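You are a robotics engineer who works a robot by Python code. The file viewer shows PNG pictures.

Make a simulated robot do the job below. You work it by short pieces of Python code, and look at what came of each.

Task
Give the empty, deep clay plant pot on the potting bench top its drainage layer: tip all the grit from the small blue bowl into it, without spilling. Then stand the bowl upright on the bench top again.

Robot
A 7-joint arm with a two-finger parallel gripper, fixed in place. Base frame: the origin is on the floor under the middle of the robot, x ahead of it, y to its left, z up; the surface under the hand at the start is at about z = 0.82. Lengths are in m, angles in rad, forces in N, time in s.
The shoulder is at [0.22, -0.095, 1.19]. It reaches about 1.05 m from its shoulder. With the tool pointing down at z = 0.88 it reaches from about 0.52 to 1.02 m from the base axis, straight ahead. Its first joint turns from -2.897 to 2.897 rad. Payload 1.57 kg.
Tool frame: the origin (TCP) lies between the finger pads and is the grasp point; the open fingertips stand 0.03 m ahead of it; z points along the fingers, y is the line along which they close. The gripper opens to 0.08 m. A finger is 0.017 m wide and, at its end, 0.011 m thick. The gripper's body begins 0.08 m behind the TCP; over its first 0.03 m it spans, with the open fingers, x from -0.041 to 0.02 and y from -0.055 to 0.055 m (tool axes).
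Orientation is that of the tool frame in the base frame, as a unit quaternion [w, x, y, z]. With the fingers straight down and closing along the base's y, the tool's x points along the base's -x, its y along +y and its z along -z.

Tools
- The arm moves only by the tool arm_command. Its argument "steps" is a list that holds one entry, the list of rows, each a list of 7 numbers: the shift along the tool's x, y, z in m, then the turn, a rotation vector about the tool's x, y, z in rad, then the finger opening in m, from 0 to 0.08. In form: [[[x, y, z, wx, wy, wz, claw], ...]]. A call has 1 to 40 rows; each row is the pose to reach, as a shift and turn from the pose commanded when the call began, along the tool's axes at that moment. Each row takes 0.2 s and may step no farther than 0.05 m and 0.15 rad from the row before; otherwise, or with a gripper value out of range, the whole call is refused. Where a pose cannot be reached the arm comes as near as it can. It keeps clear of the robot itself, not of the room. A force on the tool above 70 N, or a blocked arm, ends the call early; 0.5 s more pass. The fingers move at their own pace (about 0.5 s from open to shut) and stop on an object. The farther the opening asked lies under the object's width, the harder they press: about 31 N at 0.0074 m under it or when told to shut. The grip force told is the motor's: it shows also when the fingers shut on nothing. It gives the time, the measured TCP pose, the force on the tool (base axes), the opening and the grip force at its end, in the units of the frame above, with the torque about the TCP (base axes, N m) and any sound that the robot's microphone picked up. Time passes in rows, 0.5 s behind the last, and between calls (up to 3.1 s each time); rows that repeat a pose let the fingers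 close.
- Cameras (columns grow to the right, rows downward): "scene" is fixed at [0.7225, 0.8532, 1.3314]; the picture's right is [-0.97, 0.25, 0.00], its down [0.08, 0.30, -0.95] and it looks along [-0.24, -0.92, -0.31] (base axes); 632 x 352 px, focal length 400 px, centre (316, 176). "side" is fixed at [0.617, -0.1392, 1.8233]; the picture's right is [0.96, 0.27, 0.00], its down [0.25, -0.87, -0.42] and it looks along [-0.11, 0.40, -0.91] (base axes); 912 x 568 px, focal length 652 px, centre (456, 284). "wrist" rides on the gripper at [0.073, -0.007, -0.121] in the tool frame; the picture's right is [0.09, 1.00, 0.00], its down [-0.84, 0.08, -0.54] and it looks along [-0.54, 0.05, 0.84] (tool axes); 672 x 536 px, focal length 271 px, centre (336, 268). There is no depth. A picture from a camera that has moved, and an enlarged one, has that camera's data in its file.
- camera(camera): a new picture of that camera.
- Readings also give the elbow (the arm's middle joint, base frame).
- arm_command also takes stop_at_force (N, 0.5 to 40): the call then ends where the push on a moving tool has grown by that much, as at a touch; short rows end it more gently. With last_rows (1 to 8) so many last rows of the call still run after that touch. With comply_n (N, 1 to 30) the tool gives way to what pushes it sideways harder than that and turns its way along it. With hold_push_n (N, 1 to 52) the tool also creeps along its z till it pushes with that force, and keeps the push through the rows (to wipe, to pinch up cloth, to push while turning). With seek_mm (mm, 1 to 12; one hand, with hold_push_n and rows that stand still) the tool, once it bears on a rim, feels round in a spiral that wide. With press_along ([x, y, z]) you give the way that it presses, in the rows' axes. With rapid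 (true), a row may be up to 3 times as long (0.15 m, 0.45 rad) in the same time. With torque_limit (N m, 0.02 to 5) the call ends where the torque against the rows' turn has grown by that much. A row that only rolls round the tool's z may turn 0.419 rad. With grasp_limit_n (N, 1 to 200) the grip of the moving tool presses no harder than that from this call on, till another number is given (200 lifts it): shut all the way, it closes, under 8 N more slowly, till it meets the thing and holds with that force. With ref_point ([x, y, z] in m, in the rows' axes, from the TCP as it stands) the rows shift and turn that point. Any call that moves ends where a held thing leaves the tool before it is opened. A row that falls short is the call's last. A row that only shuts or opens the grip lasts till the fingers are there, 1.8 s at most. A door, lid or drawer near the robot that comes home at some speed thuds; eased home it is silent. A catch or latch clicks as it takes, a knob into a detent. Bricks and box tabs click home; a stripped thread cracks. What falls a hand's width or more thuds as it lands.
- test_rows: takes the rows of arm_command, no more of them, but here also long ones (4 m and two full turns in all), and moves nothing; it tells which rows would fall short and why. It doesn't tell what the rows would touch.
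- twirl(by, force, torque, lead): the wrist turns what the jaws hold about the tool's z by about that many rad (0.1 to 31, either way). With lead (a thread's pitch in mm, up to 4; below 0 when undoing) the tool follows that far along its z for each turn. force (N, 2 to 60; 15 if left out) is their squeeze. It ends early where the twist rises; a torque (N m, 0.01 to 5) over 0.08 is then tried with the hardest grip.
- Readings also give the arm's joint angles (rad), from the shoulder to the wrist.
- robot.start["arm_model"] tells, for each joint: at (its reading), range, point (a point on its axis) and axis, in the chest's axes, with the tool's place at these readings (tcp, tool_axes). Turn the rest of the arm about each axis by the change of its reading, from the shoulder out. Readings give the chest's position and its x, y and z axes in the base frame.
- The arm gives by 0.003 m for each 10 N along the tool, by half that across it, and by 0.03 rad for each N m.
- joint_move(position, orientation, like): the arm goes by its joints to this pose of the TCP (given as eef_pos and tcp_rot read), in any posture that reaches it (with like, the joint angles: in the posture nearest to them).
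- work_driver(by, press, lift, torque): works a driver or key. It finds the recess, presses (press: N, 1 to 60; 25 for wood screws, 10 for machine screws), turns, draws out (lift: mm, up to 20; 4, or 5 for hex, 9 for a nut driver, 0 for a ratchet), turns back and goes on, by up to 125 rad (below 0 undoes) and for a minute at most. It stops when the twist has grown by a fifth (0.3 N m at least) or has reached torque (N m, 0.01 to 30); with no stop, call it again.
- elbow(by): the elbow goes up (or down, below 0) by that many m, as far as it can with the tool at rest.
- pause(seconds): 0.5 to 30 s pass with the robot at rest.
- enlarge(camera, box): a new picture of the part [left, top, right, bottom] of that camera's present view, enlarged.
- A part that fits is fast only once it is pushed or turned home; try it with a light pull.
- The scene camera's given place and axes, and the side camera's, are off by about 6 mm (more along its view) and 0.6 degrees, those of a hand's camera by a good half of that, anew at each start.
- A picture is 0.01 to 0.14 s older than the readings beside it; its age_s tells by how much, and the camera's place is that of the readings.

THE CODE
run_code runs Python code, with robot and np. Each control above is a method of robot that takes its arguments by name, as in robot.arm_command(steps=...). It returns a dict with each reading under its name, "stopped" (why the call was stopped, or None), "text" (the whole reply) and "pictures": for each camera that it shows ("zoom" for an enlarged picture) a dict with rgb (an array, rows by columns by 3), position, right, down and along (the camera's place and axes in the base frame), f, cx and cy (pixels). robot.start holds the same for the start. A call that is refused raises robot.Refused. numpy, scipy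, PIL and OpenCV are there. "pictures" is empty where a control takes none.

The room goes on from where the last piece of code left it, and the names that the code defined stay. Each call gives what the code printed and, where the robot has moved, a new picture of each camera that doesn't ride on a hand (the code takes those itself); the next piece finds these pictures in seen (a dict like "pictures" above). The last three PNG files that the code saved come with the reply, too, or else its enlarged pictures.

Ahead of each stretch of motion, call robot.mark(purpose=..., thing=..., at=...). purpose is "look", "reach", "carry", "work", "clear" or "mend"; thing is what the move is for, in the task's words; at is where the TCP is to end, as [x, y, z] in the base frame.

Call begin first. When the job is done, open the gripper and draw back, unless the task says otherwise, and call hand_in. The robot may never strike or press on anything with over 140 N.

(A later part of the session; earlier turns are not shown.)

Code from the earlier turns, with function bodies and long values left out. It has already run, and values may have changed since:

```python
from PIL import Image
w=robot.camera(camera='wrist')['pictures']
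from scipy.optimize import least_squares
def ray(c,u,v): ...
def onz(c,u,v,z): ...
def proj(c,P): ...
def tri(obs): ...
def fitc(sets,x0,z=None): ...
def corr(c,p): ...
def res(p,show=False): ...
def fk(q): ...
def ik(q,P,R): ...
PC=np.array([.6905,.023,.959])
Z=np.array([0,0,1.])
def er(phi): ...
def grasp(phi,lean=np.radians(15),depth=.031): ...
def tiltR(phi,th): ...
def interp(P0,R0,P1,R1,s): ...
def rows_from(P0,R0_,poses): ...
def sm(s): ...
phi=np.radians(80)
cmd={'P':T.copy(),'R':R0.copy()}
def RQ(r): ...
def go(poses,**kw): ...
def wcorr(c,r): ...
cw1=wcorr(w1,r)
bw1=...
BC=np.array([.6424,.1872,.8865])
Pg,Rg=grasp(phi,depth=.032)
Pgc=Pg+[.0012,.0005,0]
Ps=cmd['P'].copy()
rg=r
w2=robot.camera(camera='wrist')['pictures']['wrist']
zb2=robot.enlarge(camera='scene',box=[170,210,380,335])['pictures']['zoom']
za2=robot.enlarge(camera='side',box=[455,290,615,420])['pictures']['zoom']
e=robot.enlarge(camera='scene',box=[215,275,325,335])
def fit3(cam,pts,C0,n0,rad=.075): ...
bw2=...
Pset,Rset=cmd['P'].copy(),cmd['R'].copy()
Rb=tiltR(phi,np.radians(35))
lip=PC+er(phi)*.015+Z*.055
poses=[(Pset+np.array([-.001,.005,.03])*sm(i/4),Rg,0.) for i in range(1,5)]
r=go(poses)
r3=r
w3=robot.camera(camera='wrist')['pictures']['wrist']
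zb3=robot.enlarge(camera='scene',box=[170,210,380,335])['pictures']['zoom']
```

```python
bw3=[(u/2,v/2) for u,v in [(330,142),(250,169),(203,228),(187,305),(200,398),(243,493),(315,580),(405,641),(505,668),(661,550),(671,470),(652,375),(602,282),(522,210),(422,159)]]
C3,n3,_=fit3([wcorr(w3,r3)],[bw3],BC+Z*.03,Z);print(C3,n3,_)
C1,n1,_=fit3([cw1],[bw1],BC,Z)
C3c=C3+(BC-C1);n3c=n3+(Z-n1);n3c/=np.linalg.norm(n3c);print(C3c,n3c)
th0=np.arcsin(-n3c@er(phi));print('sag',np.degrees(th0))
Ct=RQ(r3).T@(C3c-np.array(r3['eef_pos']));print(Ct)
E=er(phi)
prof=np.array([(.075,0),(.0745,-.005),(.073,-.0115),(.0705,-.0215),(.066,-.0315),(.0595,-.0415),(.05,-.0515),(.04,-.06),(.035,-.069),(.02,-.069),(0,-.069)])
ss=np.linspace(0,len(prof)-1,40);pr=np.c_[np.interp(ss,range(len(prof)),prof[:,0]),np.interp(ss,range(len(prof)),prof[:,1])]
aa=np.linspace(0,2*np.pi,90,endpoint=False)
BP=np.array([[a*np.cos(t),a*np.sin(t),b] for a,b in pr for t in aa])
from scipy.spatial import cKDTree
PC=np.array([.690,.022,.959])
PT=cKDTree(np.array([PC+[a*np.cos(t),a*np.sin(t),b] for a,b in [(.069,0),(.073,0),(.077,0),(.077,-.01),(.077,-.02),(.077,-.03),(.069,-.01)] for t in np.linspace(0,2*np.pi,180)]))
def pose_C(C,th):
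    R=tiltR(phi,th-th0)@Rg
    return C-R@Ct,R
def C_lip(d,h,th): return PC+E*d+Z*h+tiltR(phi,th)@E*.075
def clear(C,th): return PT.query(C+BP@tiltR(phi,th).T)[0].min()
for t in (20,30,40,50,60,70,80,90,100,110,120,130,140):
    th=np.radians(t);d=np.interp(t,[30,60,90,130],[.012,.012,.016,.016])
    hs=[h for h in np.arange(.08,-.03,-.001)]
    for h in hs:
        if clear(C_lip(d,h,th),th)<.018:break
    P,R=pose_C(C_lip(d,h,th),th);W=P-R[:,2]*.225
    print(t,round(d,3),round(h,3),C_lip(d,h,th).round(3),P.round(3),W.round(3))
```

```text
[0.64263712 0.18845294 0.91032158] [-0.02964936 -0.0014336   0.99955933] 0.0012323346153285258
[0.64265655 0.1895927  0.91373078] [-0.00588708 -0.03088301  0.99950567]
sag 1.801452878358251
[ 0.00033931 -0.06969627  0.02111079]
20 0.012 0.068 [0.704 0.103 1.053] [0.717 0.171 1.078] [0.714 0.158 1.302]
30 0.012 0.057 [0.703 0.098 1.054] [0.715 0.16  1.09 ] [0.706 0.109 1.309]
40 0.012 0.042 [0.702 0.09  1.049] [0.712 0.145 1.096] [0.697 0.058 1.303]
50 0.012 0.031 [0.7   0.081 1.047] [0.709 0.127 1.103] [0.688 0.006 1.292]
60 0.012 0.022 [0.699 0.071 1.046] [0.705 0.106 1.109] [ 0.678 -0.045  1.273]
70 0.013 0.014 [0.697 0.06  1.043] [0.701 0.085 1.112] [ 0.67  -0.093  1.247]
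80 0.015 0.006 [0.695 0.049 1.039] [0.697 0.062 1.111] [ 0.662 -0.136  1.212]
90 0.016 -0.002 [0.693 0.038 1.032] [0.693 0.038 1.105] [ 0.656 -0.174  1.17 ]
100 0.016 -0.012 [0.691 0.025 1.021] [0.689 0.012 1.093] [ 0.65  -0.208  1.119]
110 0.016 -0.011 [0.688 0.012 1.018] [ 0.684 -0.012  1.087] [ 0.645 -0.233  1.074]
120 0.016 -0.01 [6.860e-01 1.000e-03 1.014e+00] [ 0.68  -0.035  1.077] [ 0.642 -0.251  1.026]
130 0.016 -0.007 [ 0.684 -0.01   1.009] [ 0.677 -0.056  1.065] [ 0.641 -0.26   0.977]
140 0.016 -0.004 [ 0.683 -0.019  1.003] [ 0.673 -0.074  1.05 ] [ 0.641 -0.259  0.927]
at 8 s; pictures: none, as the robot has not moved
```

```python
from scipy.interpolate import PchipInterpolator as PI
fh=PI([20,30,40,50,60,70,80,90,100,120,140],[.071,.059,.045,.033,.023,.015,.008,.004,.003,.006,.012])
fd=PI([20,60,90,140],[.012,.012,.016,.016])
def Cp(t): return C_lip(float(fd(t)),float(fh(t)),np.radians(t))
A0=C3c;A3=Cp(35);A1=A0+[-.004,.018,.13];A2=np.array([.655,.19,1.066])
N=18;poses=[];cl=[];q=np.array(r['joint angles'])
for i in range(1,N+1):
    s=sm(i/N);C=(1-s)**3*A0+3*s*(1-s)**2*A1+3*s*s*(1-s)*A2+s**3*A3
    th=th0+(np.radians(35)-th0)*sm(np.clip((i/N-.42)/.58,0,1))
    P,R=pose_C(C,th);poses.append((P,R,0.));cl.append(clear(C,th))
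    W=P-R[:,2]*.225
    print(i,C.round(3),round(np.degrees(th)),round(cl[-1],3),round(np.linalg.norm(np.maximum([.76-W[0],W[1]-.1,1.385-W[2]],0)),3))
assert min(cl)>.0165
r=go(poses);r4=r
def look(bs=[160,110,370,290],bd=[420,330,700,560]):
    global w,zS,zD
    w=robot.camera(camera='wrist')['pictures']['wrist']
    zS=robot.enlarge(camera='scene',box=bs)['pictures']['zoom']
    zD=robot.enlarge(camera='side',box=bd)['pictures']['zoom']
    Image.fromarray(w['rgb']).resize((1344,1072),Image.LANCZOS).save('z1.png');Image.fromarray(zS['rgb']).resize((1264,704),Image.LANCZOS).save('z2.png');Image.fromarray(zD['rgb']).save('z3.png')
look()
```

```text
1 [0.643 0.19  0.917] 2 0.027 0.344
2 [0.642 0.191 0.927] 2 0.024 0.338
3 [0.642 0.193 0.941] 2 0.026 0.33
4 [0.642 0.195 0.958] 2 0.027 0.319
5 [0.643 0.196 0.976] 2 0.03 0.308
6 [0.644 0.196 0.994] 2 0.035 0.297
7 [0.646 0.194 1.011] 2 0.04 0.286
8 [0.649 0.19  1.025] 2 0.045 0.274
9 [0.653 0.185 1.037] 4 0.047 0.256
10 [0.659 0.176 1.046] 6 0.047 0.232
11 [0.665 0.166 1.052] 10 0.044 0.204
12 [0.672 0.154 1.055] 15 0.04 0.174
13 [0.679 0.14  1.057] 19 0.035 0.144
14 [0.686 0.127 1.057] 24 0.03 0.119
15 [0.693 0.114 1.056] 28 0.026 0.103
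16 [0.698 0.104 1.055] 32 0.022 0.096
17 [0.701 0.097 1.054] 34 0.02 0.096
18 [0.703 0.094 1.054] 35 0.02 0.096
time: 12.5
eef_pos: [0.7136, 0.1507, 1.0985]
tcp_rot: [0.011, 0.085, 0.984, 0.154]
contact_force: [0.2, -0.1, -4.7]
ft_torque: [0.23, -0.04, -0.03]
width: 0.0113
finger_force: 31.5
joint angles: [-0.265, 0.436, 0.112, 1.957, 0.19, 0.73, 0.049]
elbow: [0.433, -0.0357, 1.5642]
joints allow a turn about the tool's z of: [4.712, -4.014]
chest position: [0.2217, -0.0, 1.1897]
chest axes: [[1.0, 0.0, -0.0011], [0.0, 1.0, 0.0001], [0.0011, -0.0001, 1.0]]
err [ 0.0002 -0.0023  0.0027] [-0.007  0.006  0.003]
at 12 s; pictures: scene, side, z1.png, z2.png, z3.png
```

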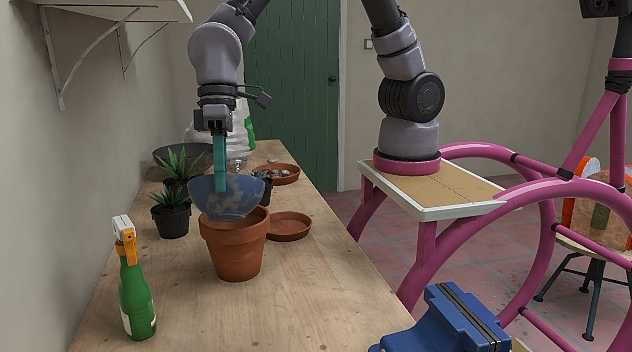

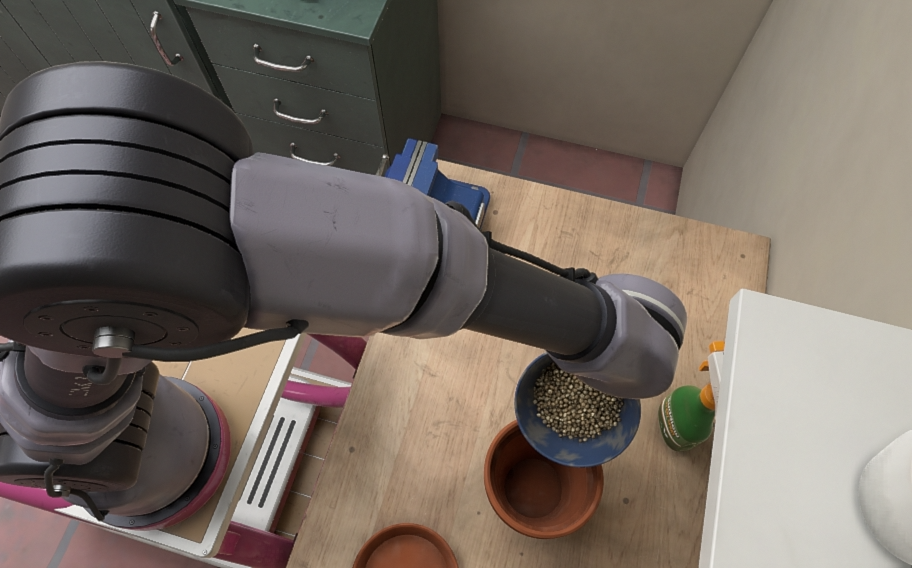

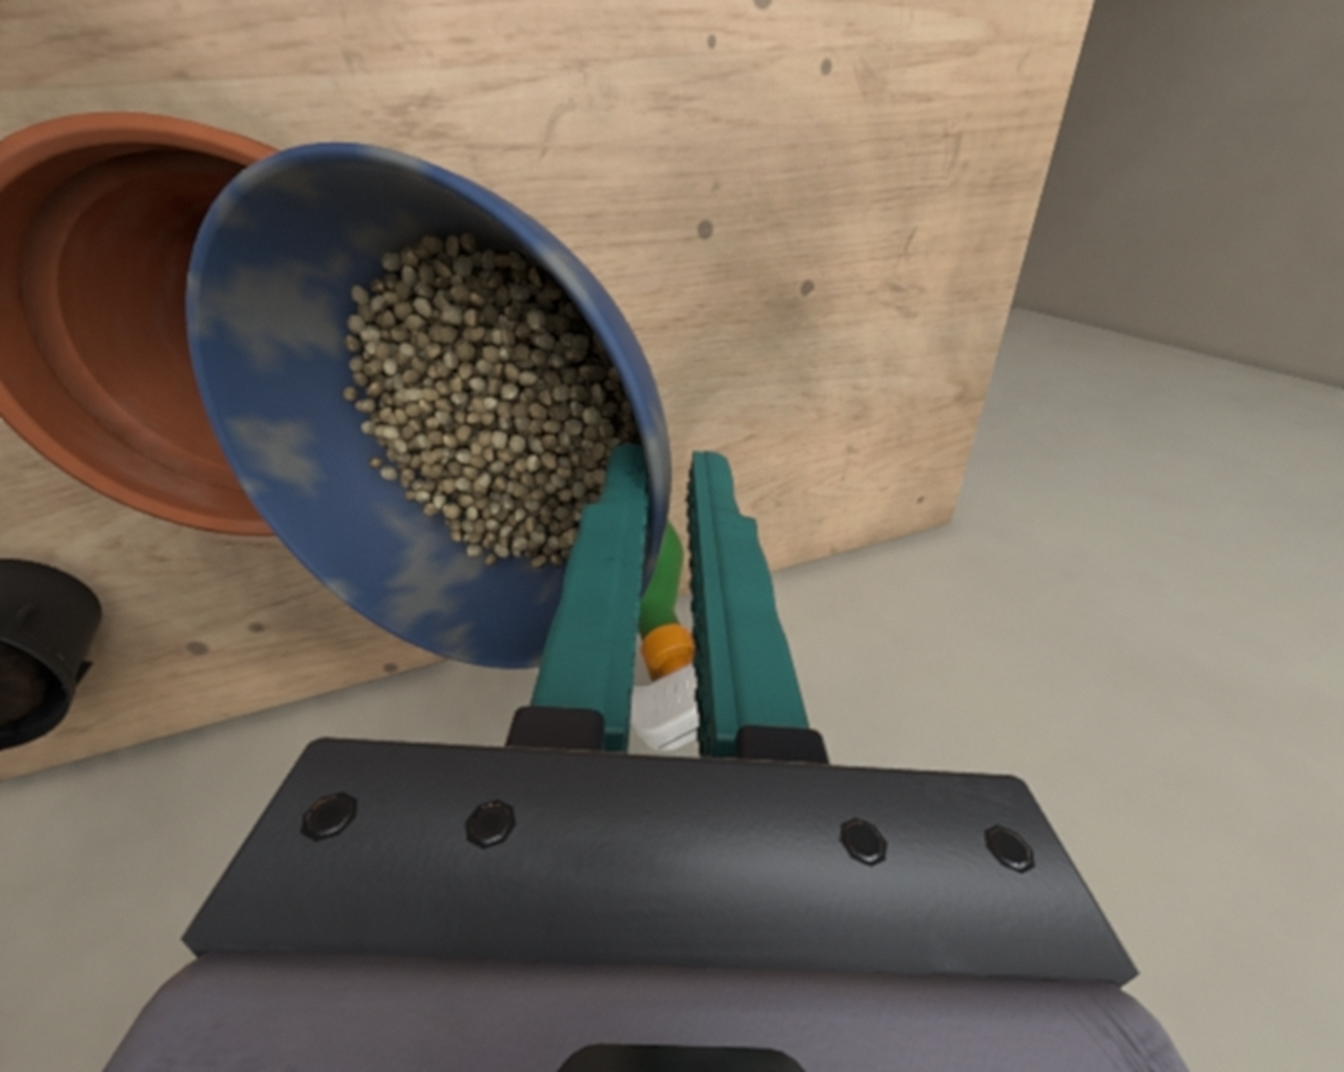

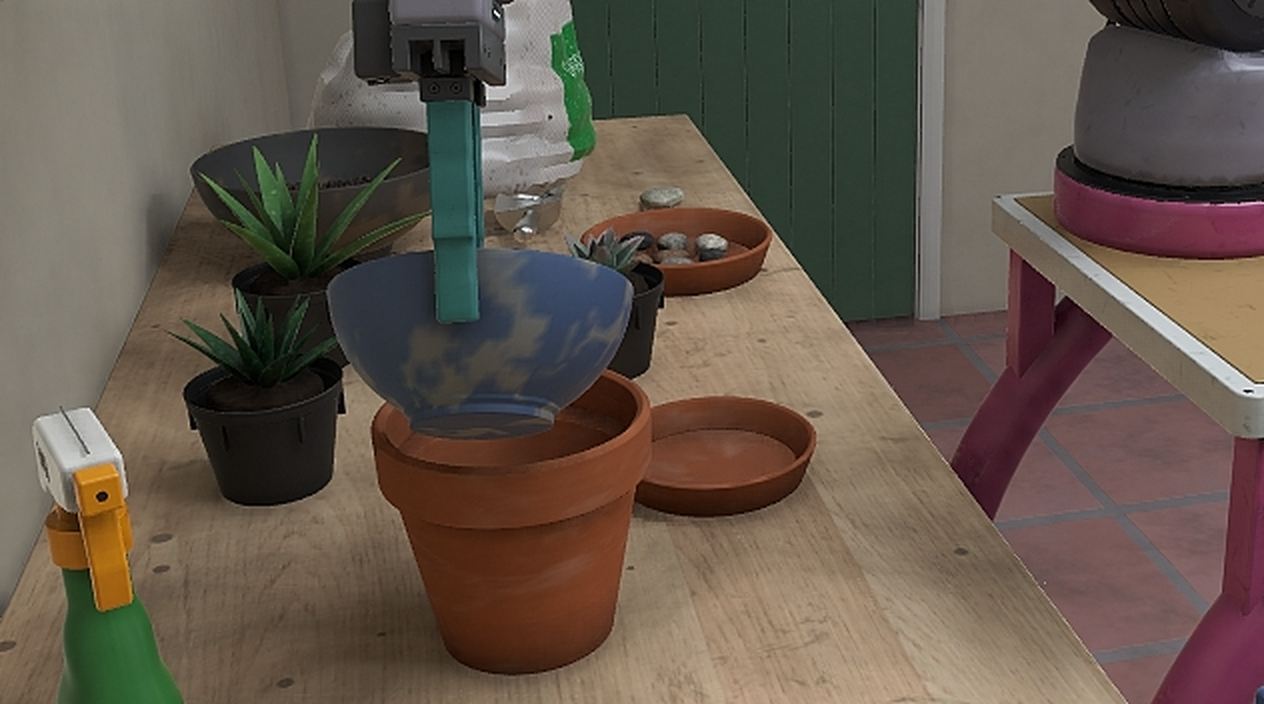

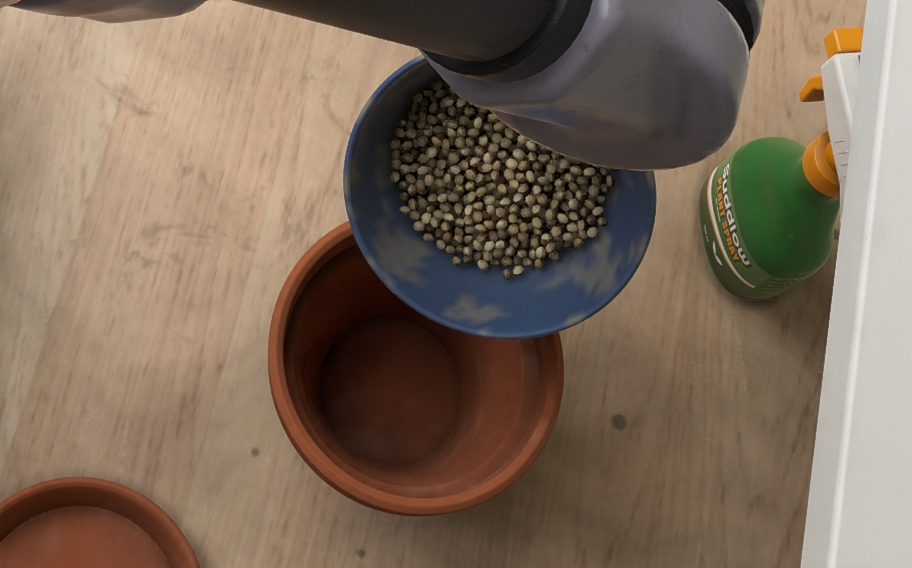

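```python
pw4=[(u/2,v/2) for u,v in [(0,140),(60,118),(120,112),(200,123),(270,146),(0,415),(60,470),(130,508),(200,529),(270,536)]]
f4=fitc([(wcorr(w,r4),pw4)],[.69,.02,.075],.959);print(f4)
assert np.linalg.norm(f4[0][:2]-PC[:2])<.006
def pour(ts): return [(*pose_C(Cp(t),np.radians(t)),0.) for t in ts]
robot.mark(purpose='work',thing='grit from the small blue bowl into the clay plant pot',at=list(map(float,pour([125])[0][0])))
ts=[36.5,39,42,45,48,50.5,53,55]+list(np.arange(56.5,80,1.5))
r=go(pour(ts));print(ts[-1])
look()
```

```text
(array([0.6909, 0.0241, 0.0774]), np.float64(0.0009))
time: 18.3
eef_pos: [0.6968, 0.0611, 1.1149]
tcp_rot: [0.045, 0.077, 0.854, 0.513]
contact_force: [0.1, -0.7, -5.3]
ft_torque: [-0.07, -0.01, 0.04]
width: 0.0113
finger_force: 30.6
joint angles: [0.604, 0.579, 0.625, 2.211, 1.018, 0.927, -1.237]
elbow: [0.4544, -0.2248, 1.537]
joints allow a turn about the tool's z of: [4.538, -3.84]
chest position: [0.2211, 0.0, 1.1886]
chest axes: [[1.0, 0.0, -0.0011], [0.0, 1.0, 0.0008], [0.0011, -0.0008, 1.0]]
err [-0.001  -0.0031  0.0022] [-0.003  0.003 -0.004]
79.0
at 18 s; pictures: scene, side, z1.png, z2.png, z3.png
```

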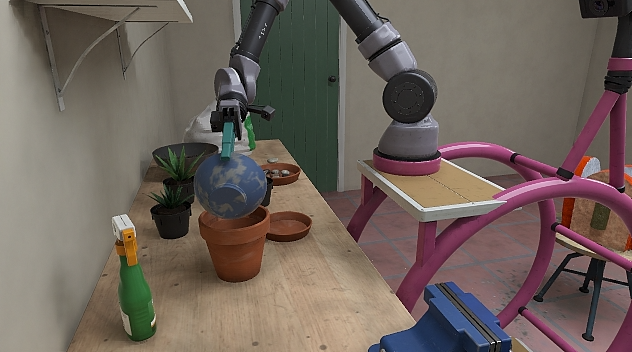

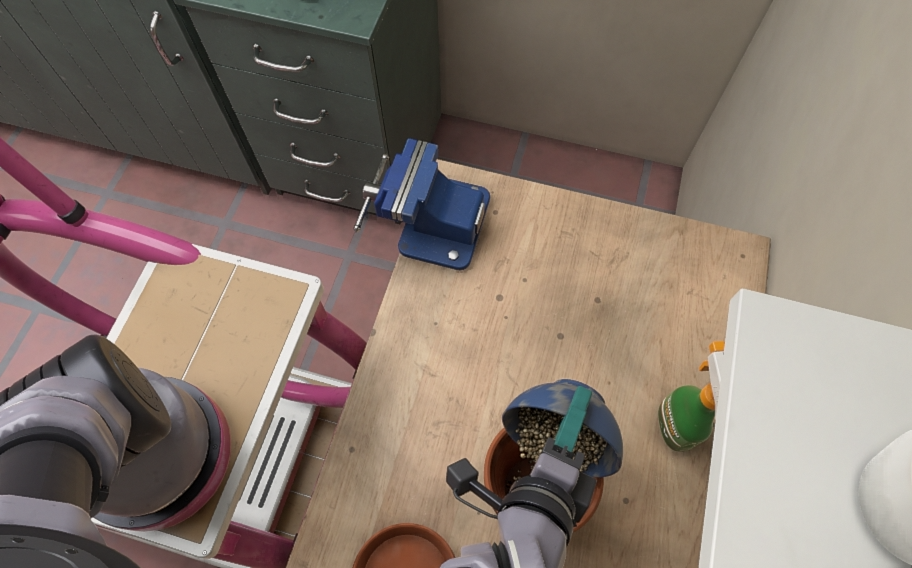

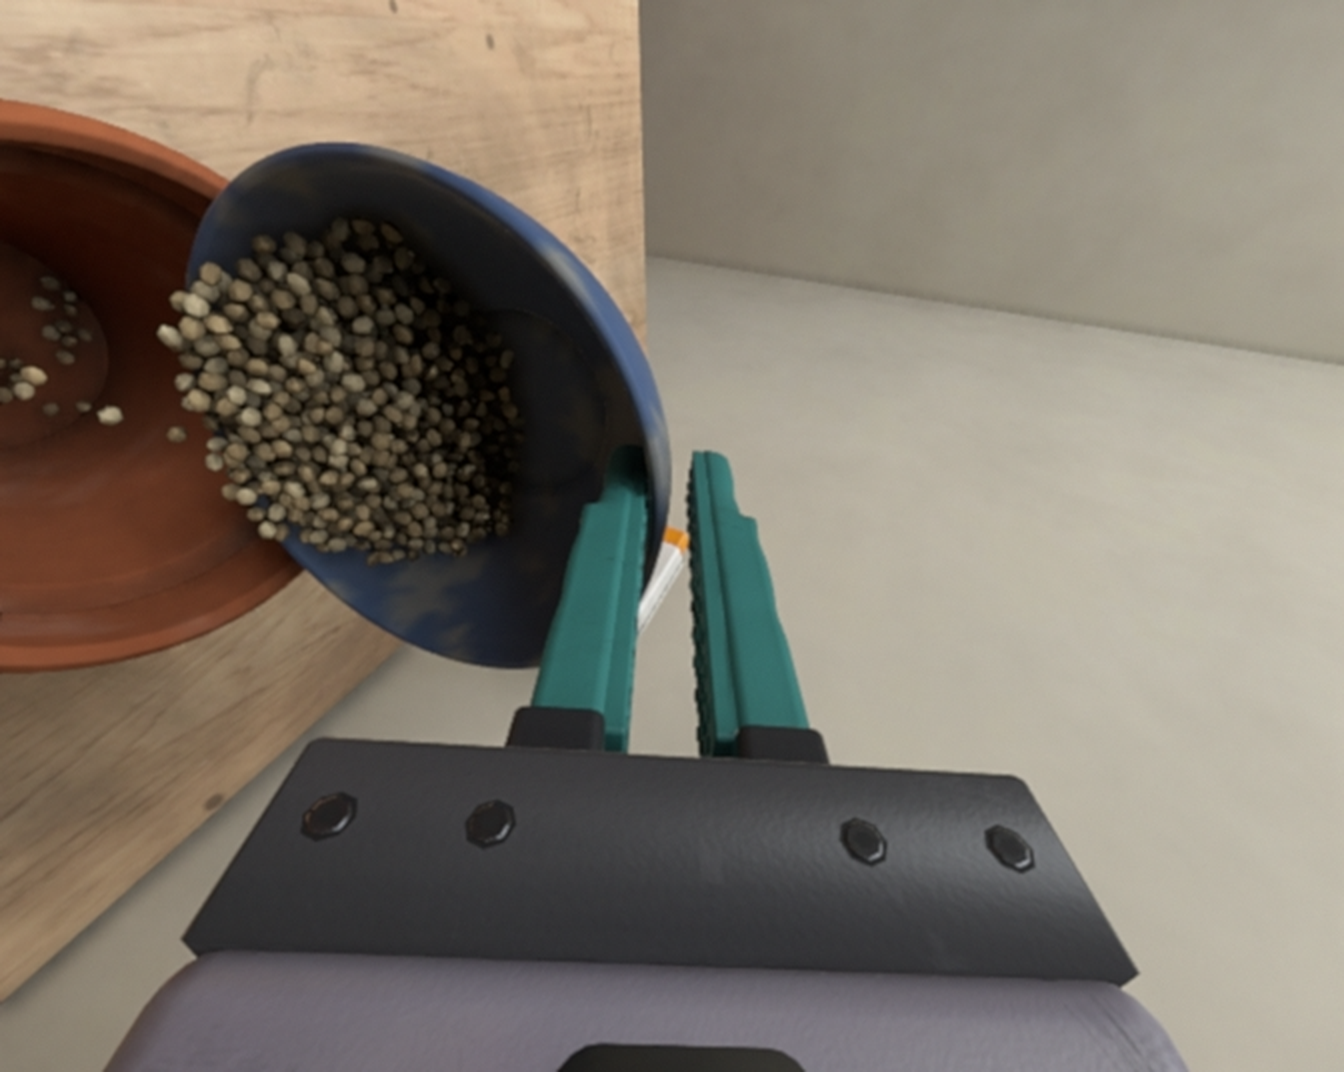

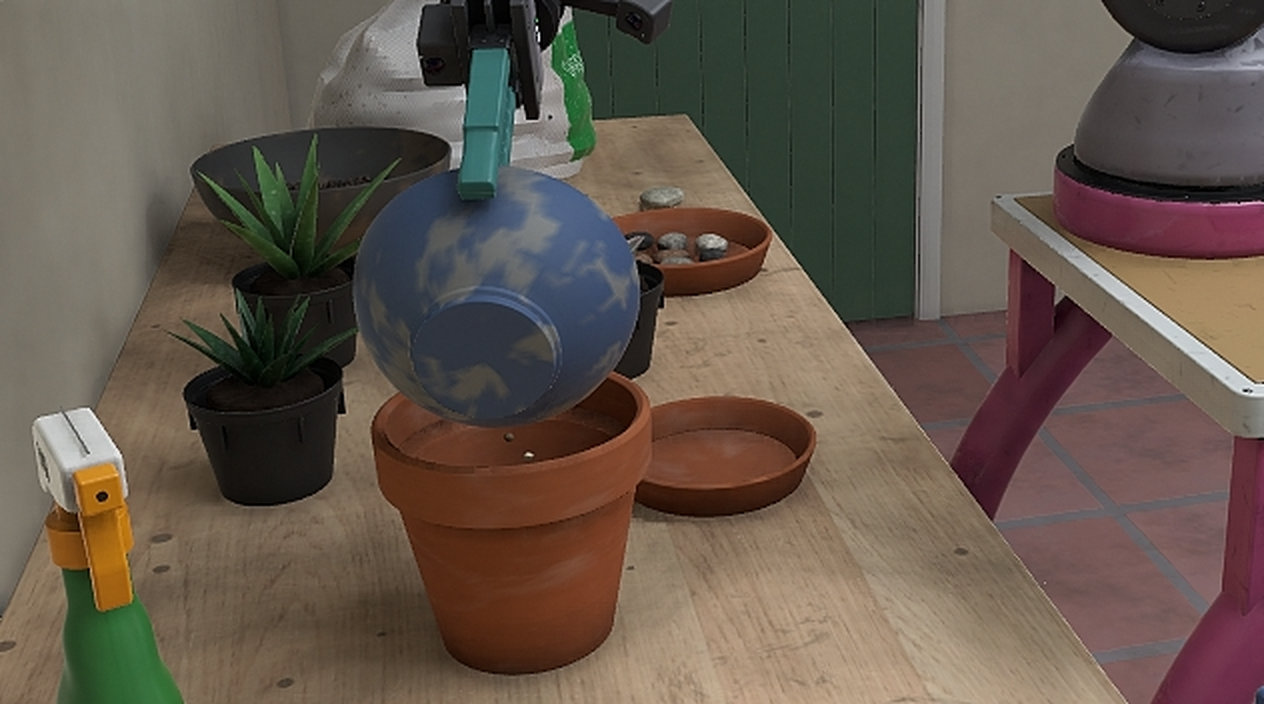

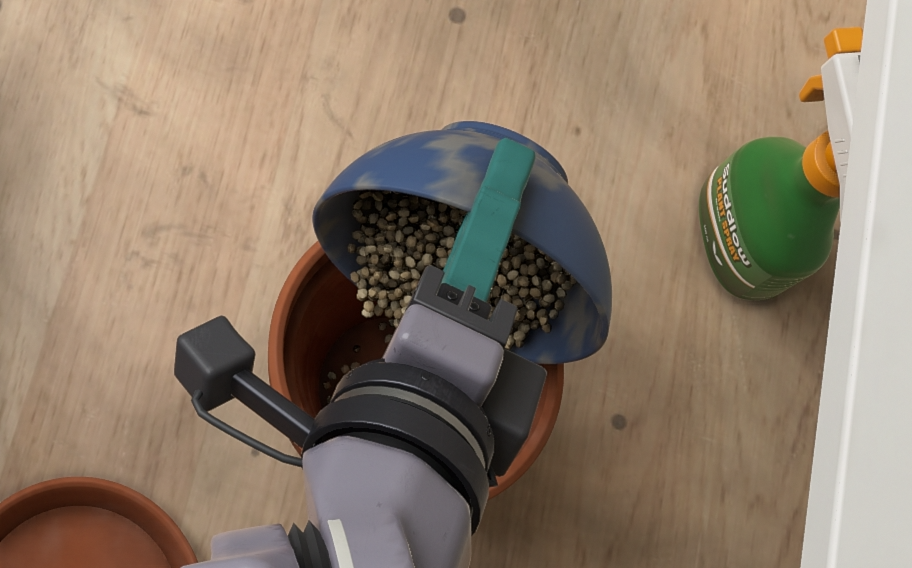

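```python
ts=list(np.arange(80.25,105.1,1.25))+list(np.arange(106,125.1,1.9))
r=go(pour(ts));print(ts[-1],len(ts))
look()
```

```text
time: 25.7
eef_pos: [0.6767, -0.0474, 1.0887]
tcp_rot: [0.07, 0.051, 0.584, 0.807]
contact_force: [-0.1, -0.6, -3.6]
ft_torque: [-0.24, 0.04, 0.02]
width: 0.0113
finger_force: 30.8
joint angles: [1.011, 1.204, 0.75, 2.1, 0.641, 1.494, -1.714]
elbow: [0.4628, -0.434, 1.3161]
joints allow a turn about the tool's z of: [5.76, -2.618]
chest position: [0.2221, -0.003, 1.1893]
chest axes: [[1.0, 0.0001, -0.0011], [-0.0001, 1.0, 0.0014], [0.0011, -0.0014, 1.0]]
err [-0.0017 -0.0015  0.0015] [0.    0.001 0.001]
125.00000000000006 31
at 26 s; pictures: scene, side, z1.png, z2.png, z3.png
```

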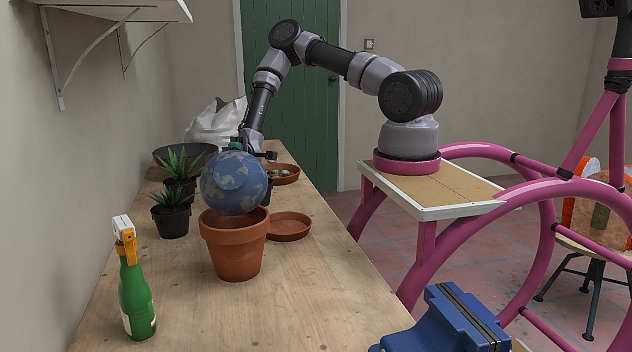

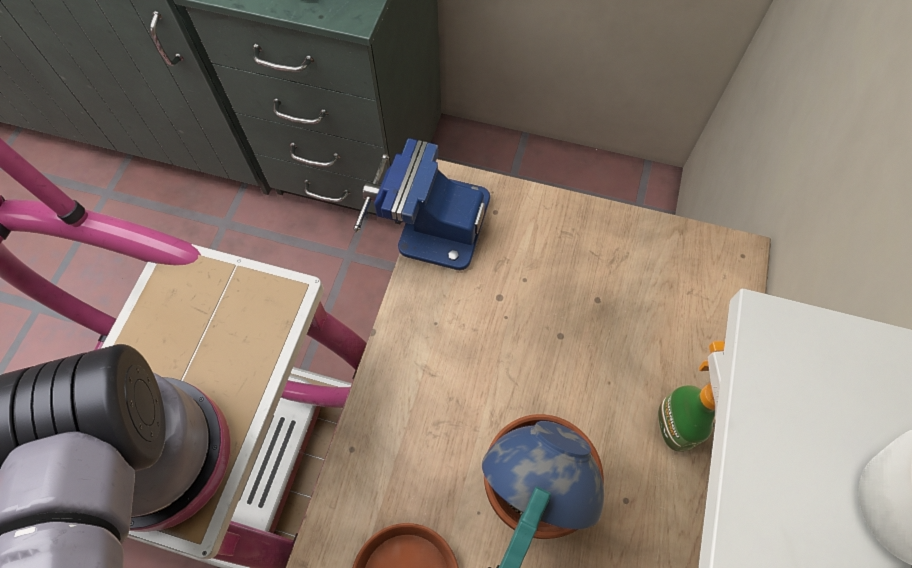

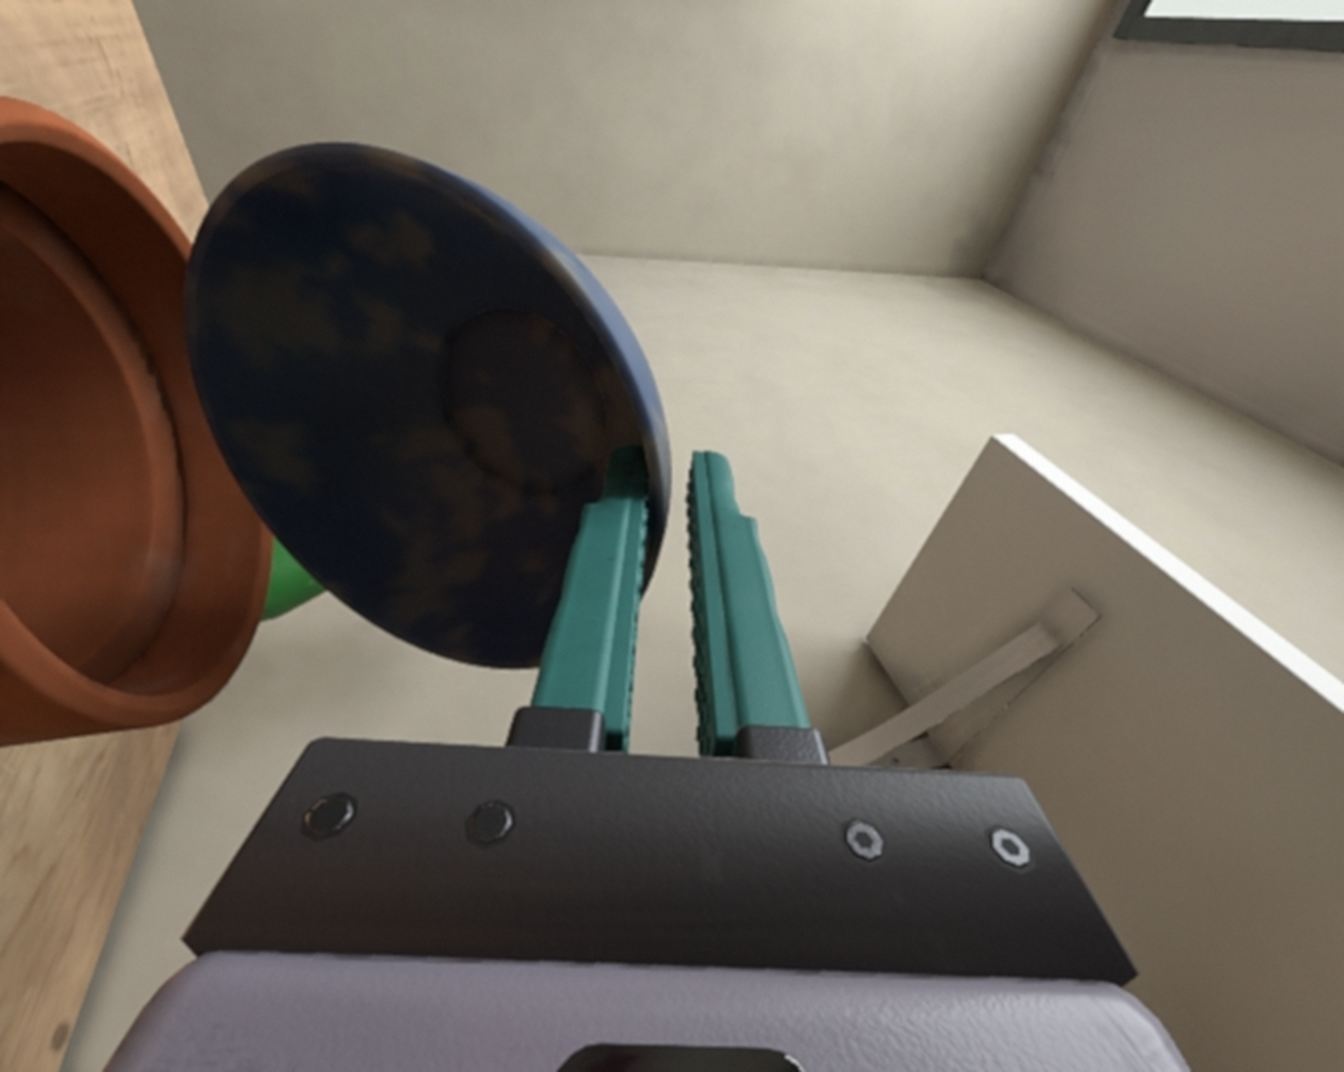

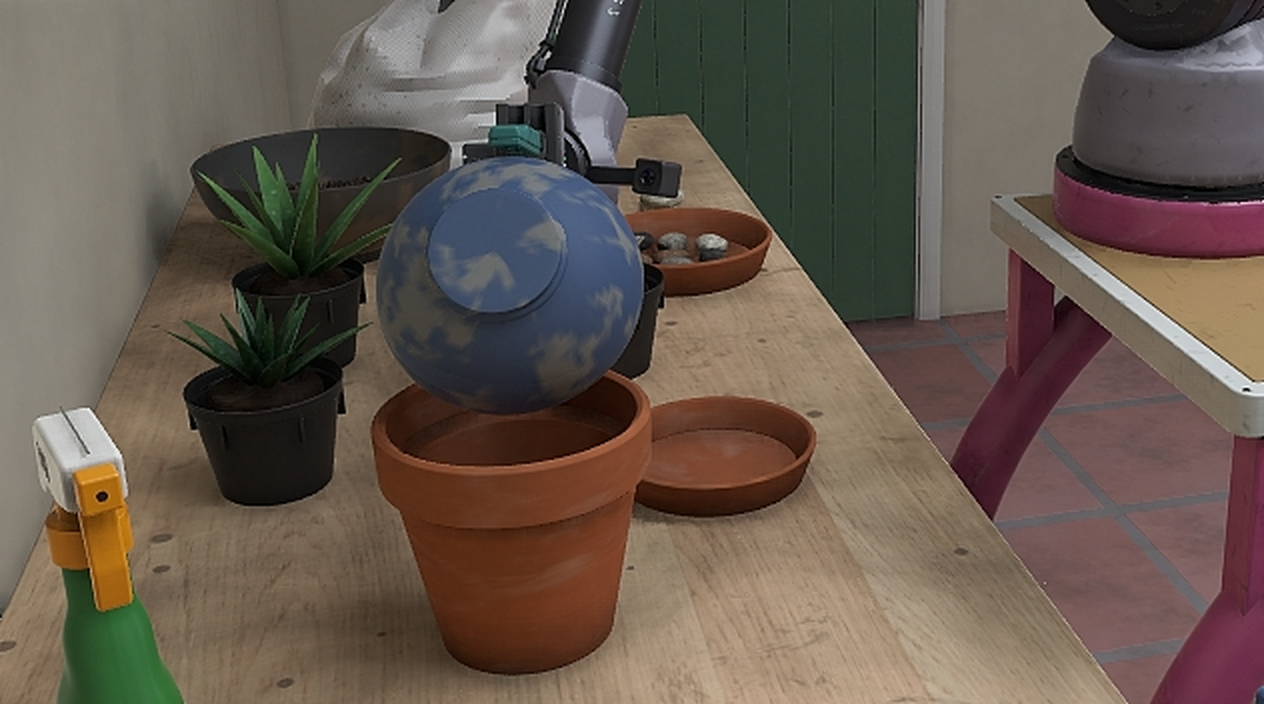

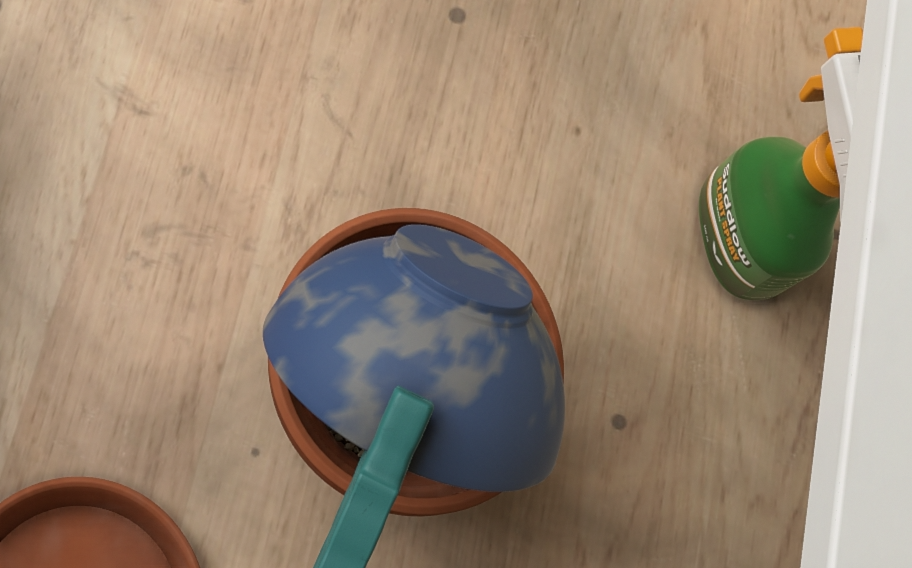

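```python
from scipy.interpolate import CubicSpline
Cend=np.array([.642,.193,BC[2]])
way=np.array([np.r_[Cp(125),125],np.r_[Cp(100)+[-.002,0,.006],100],np.r_[Cp(70)+[-.01,.004,.011],70],[.677,.108,1.058,42],[.655,.163,1.043,17],[.644,.192,1.0,3],[.642,.195,.95,0],np.r_[Cend+Z*.008,0]])
L=np.r_[0,np.cumsum(np.hypot(np.linalg.norm(np.diff(way[:,:3],axis=0),axis=1)/.025,np.diff(way[:,3])/5.5))]
f=PI(L,way);N=36
v=np.minimum(1,np.minimum((np.arange(N)+.5)/4,(N-np.arange(N)-.5)/6));u=np.cumsum(v)/v.sum()*L[-1]
poses=[];cl=[];sh=[]
for x in f(u):
    th=np.radians(x[3]);P,R=pose_C(x[:3],th);poses.append((P,R,0.));cl.append(clear(x[:3],th))
    W=P-R[:,2]*.225;sh.append(np.linalg.norm(np.maximum([.76-W[0],W[1]-.1,1.385-W[2]],0)))
print(np.round(cl,3),min(sh),np.abs(np.diff(f(u)[:,3])).max())
assert min(cl)>.02 and min(sh)>.095
Pe,Re=pose_C(Cend,0)
robot.mark(purpose='carry',thing='small blue bowl',at=list(map(float,Pe)))
r=go(poses)
look(bs=[170,200,380,335],bd=[420,290,700,560])
```

```text
[0.03  0.03  0.03  0.03  0.03  0.031 0.031 0.031 0.031 0.03  0.029 0.029
 0.028 0.027 0.026 0.026 0.026 0.027 0.028 0.028 0.029 0.03  0.032 0.034
 0.036 0.037 0.037 0.035 0.031 0.028 0.028 0.027 0.032 0.037 0.042 0.043] 0.11523773586080886 4.875072900278667
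time: 34.1
eef_pos: [0.6523, 0.2612, 0.898]
tcp_rot: [-0.014, 0.086, 0.985, -0.148]
contact_force: [-0.5, 0.6, -2.8]
ft_torque: [0.26, -0.07, 0.01]
width: 0.0113
finger_force: 31.1
joint angles: [-0.855, 0.934, -0.138, 1.649, -0.335, 0.941, 0.754]
elbow: [0.4693, 0.1831, 1.4165]
joints allow a turn about the tool's z of: [3.84, -4.189]
chest position: [0.2213, 0.0009, 1.1899]
chest axes: [[1.0, 0.0, -0.001], [0.0, 1.0, -0.0005], [0.001, 0.0005, 1.0]]
err [-0.0027 -0.0035  0.0034] [-0.005  0.003  0.   ]
at 34 s; pictures: scene, side, z1.png, z2.png, z3.png
```

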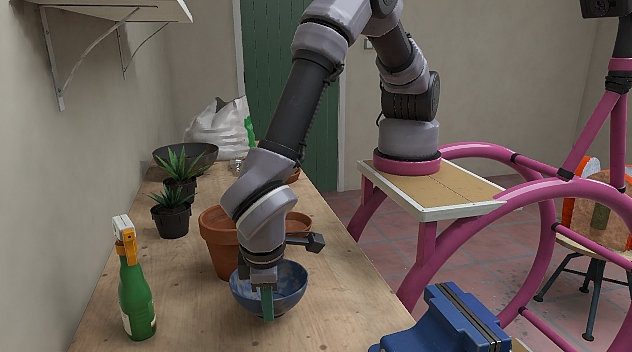

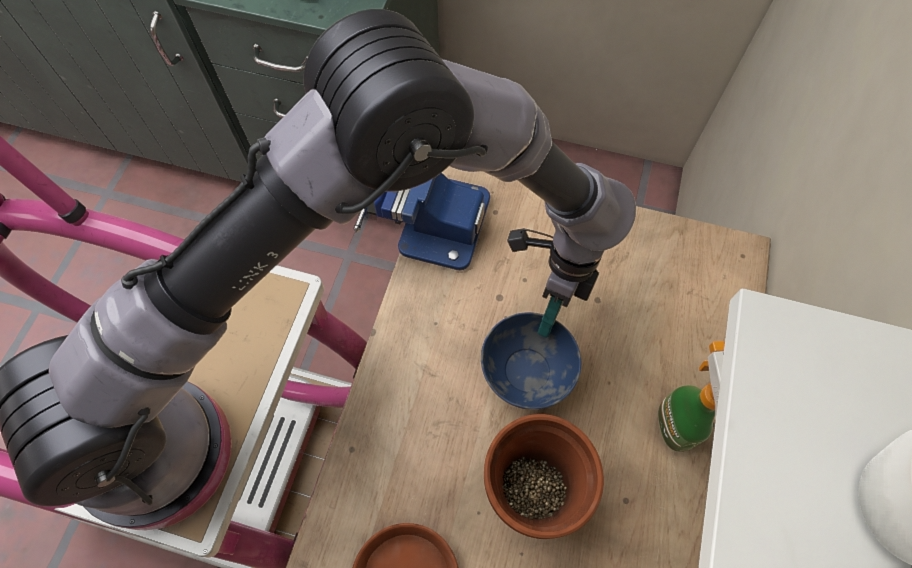

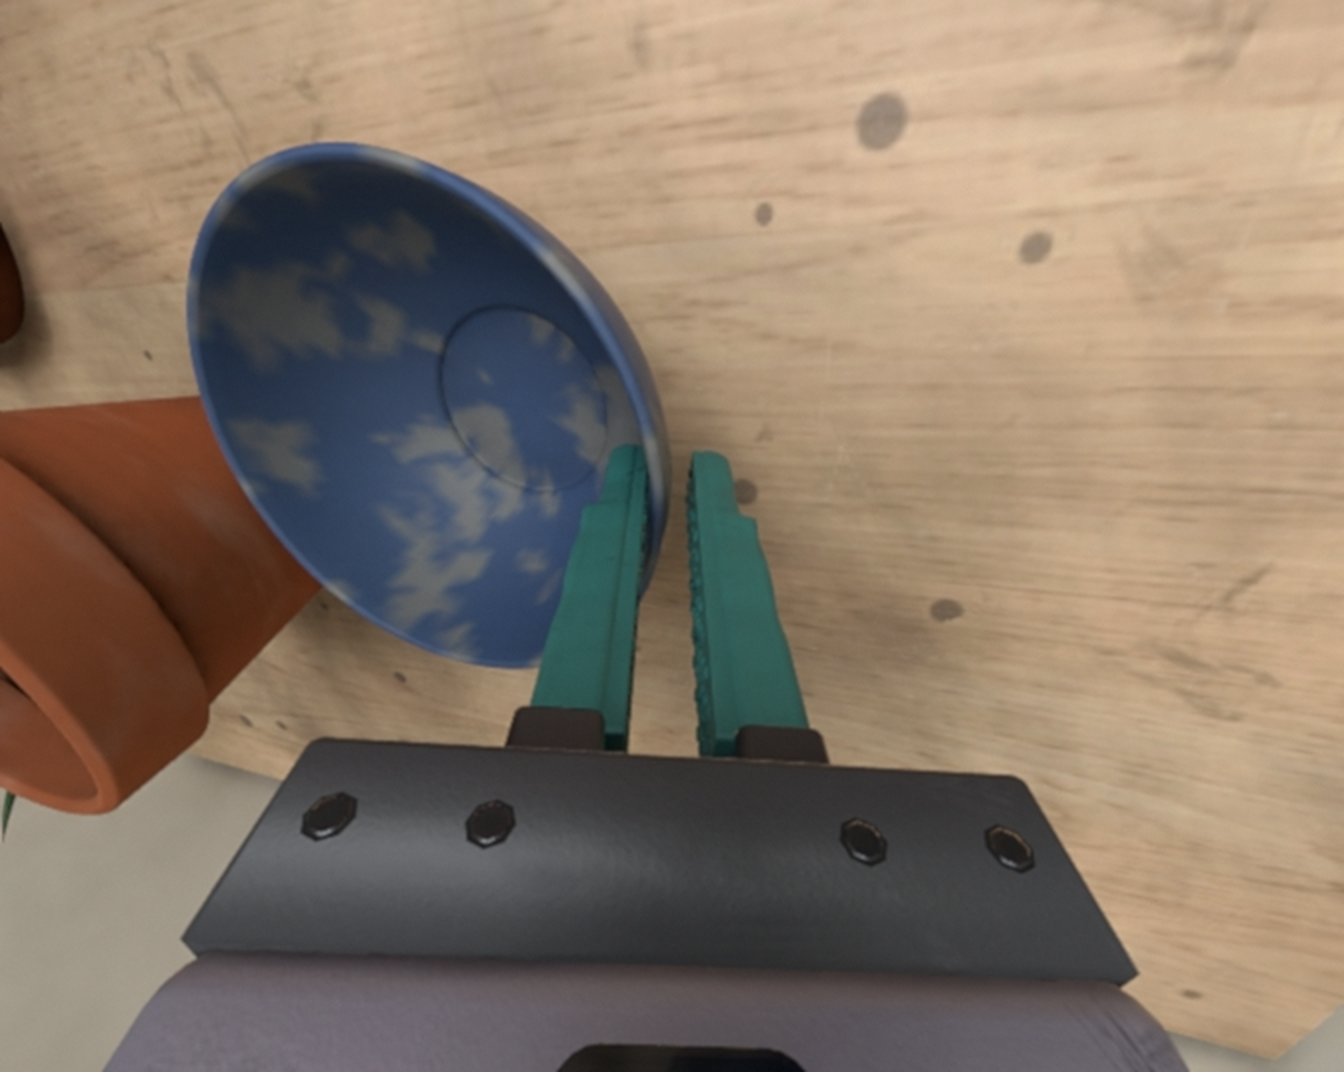

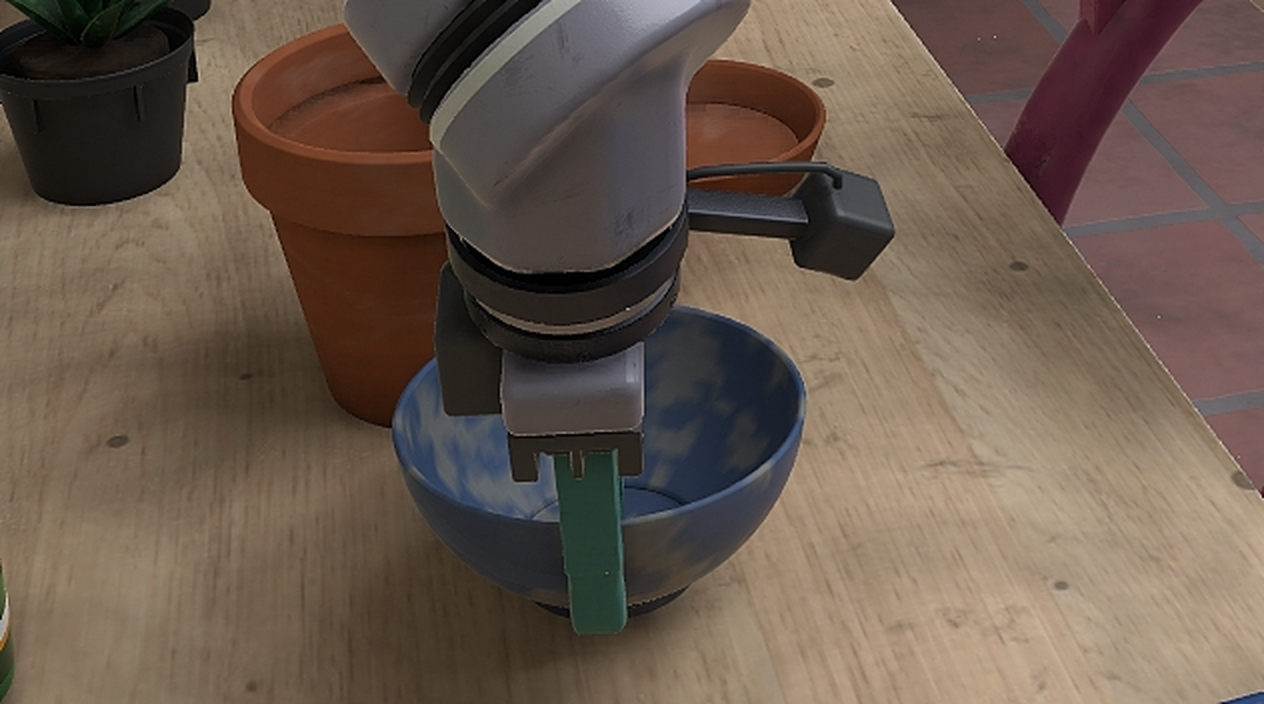

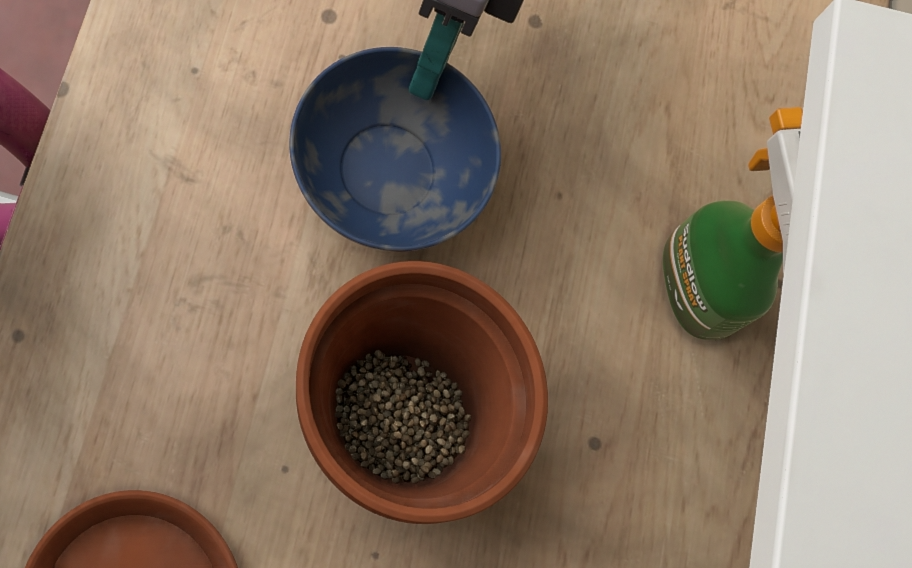

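```python
Ps=cmd['P'].copy();Rs=cmd['R'].copy()
r=go([(Ps-Z*d,Rs,0.) for d in (.003,.006,.008,.010,.0115,.013,.014)],stop_at_force=3)
```

```text
time: 36.1
eef_pos: [0.6529, 0.2621, 0.8862]
tcp_rot: [-0.013, 0.087, 0.985, -0.15]
contact_force: [0.2, 0.0, -2.1]
ft_torque: [0.07, -0.04, 0.01]
width: 0.0113
finger_force: 31.3
joint angles: [-0.859, 0.956, -0.14, 1.642, -0.332, 0.927, 0.764]
elbow: [0.4713, 0.1872, 1.4074]
joints allow a turn about the tool's z of: [3.84, -4.189]
chest position: [0.2213, 0.0009, 1.1899]
chest axes: [[1.0, 0.0, -0.001], [0.0, 1.0, -0.0005], [0.001, 0.0005, 1.0]]
stopped in row 7: the force on the tool changed by as much as was asked; the commanded pose now lies on the row's line, as far along as the tool got
err [-0.0021 -0.0026  0.0056] [-0.009  0.001 -0.002]
at 36 s; pictures: scene, side
```

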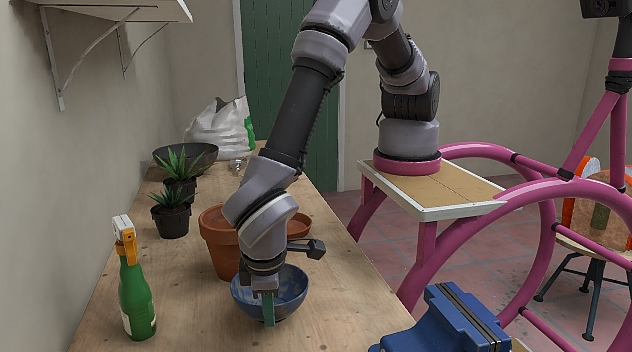

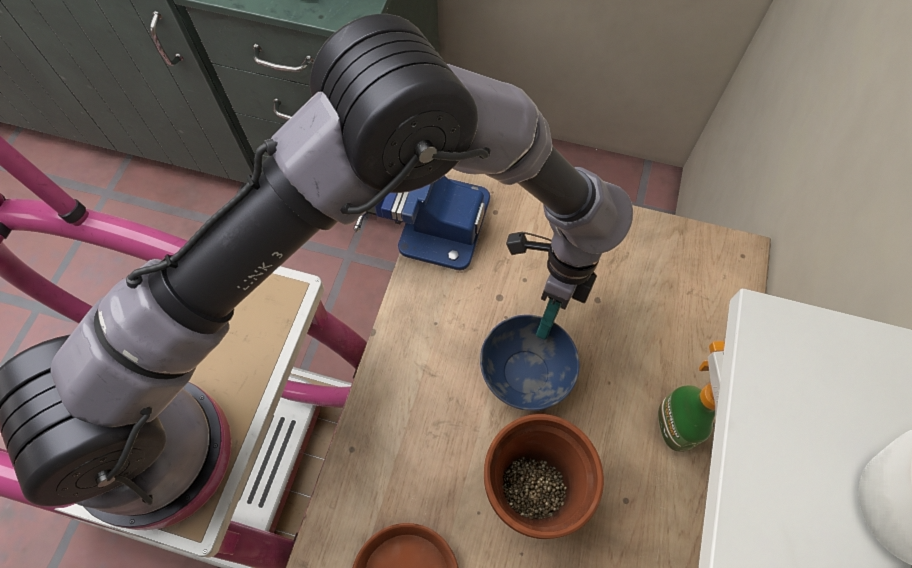

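```python
Ps=cmd['P'].copy();Rs=cmd['R'].copy()
P1=Ps-Rs[:,2]*.11;P2=Ps+[-.04,.04,.2]
robot.mark(purpose='clear',thing='small blue bowl',at=list(map(float,P2)))
poses=[(Ps,Rs,.04)]
for i in range(1,11):
    s=sm(i/10);poses.append(((1-s)**2*Ps+2*s*(1-s)*P1+s*s*P2,Rs,.04 if i<5 else .08))
r=go(poses)
look(bs=[90,150,420,345],bd=[340,270,720,568])
```

```text
time: 39.3
eef_pos: [0.6141, 0.2993, 1.0849]
tcp_rot: [-0.013, 0.086, 0.986, -0.145]
contact_force: [-0.5, 0.6, 0.0]
ft_torque: [0.0, -0.03, -0.02]
width: 0.0801
finger_force: 0.1
joint angles: [-0.955, 0.634, -0.152, 1.635, -0.449, 1.328, 0.665]
elbow: [0.3919, 0.1374, 1.5185]
joints allow a turn about the tool's z of: [4.189, -4.014]
chest position: [0.2212, 0.0008, 1.1899]
chest axes: [[1.0, 0.0, -0.0009], [0.0, 1.0, -0.0004], [0.0009, 0.0004, 1.0]]
err [ 0.0012 -0.0028 -0.0013] [ 0.01  -0.001  0.002]
at 39 s; pictures: scene, side, z1.png, z2.png, z3.png
```

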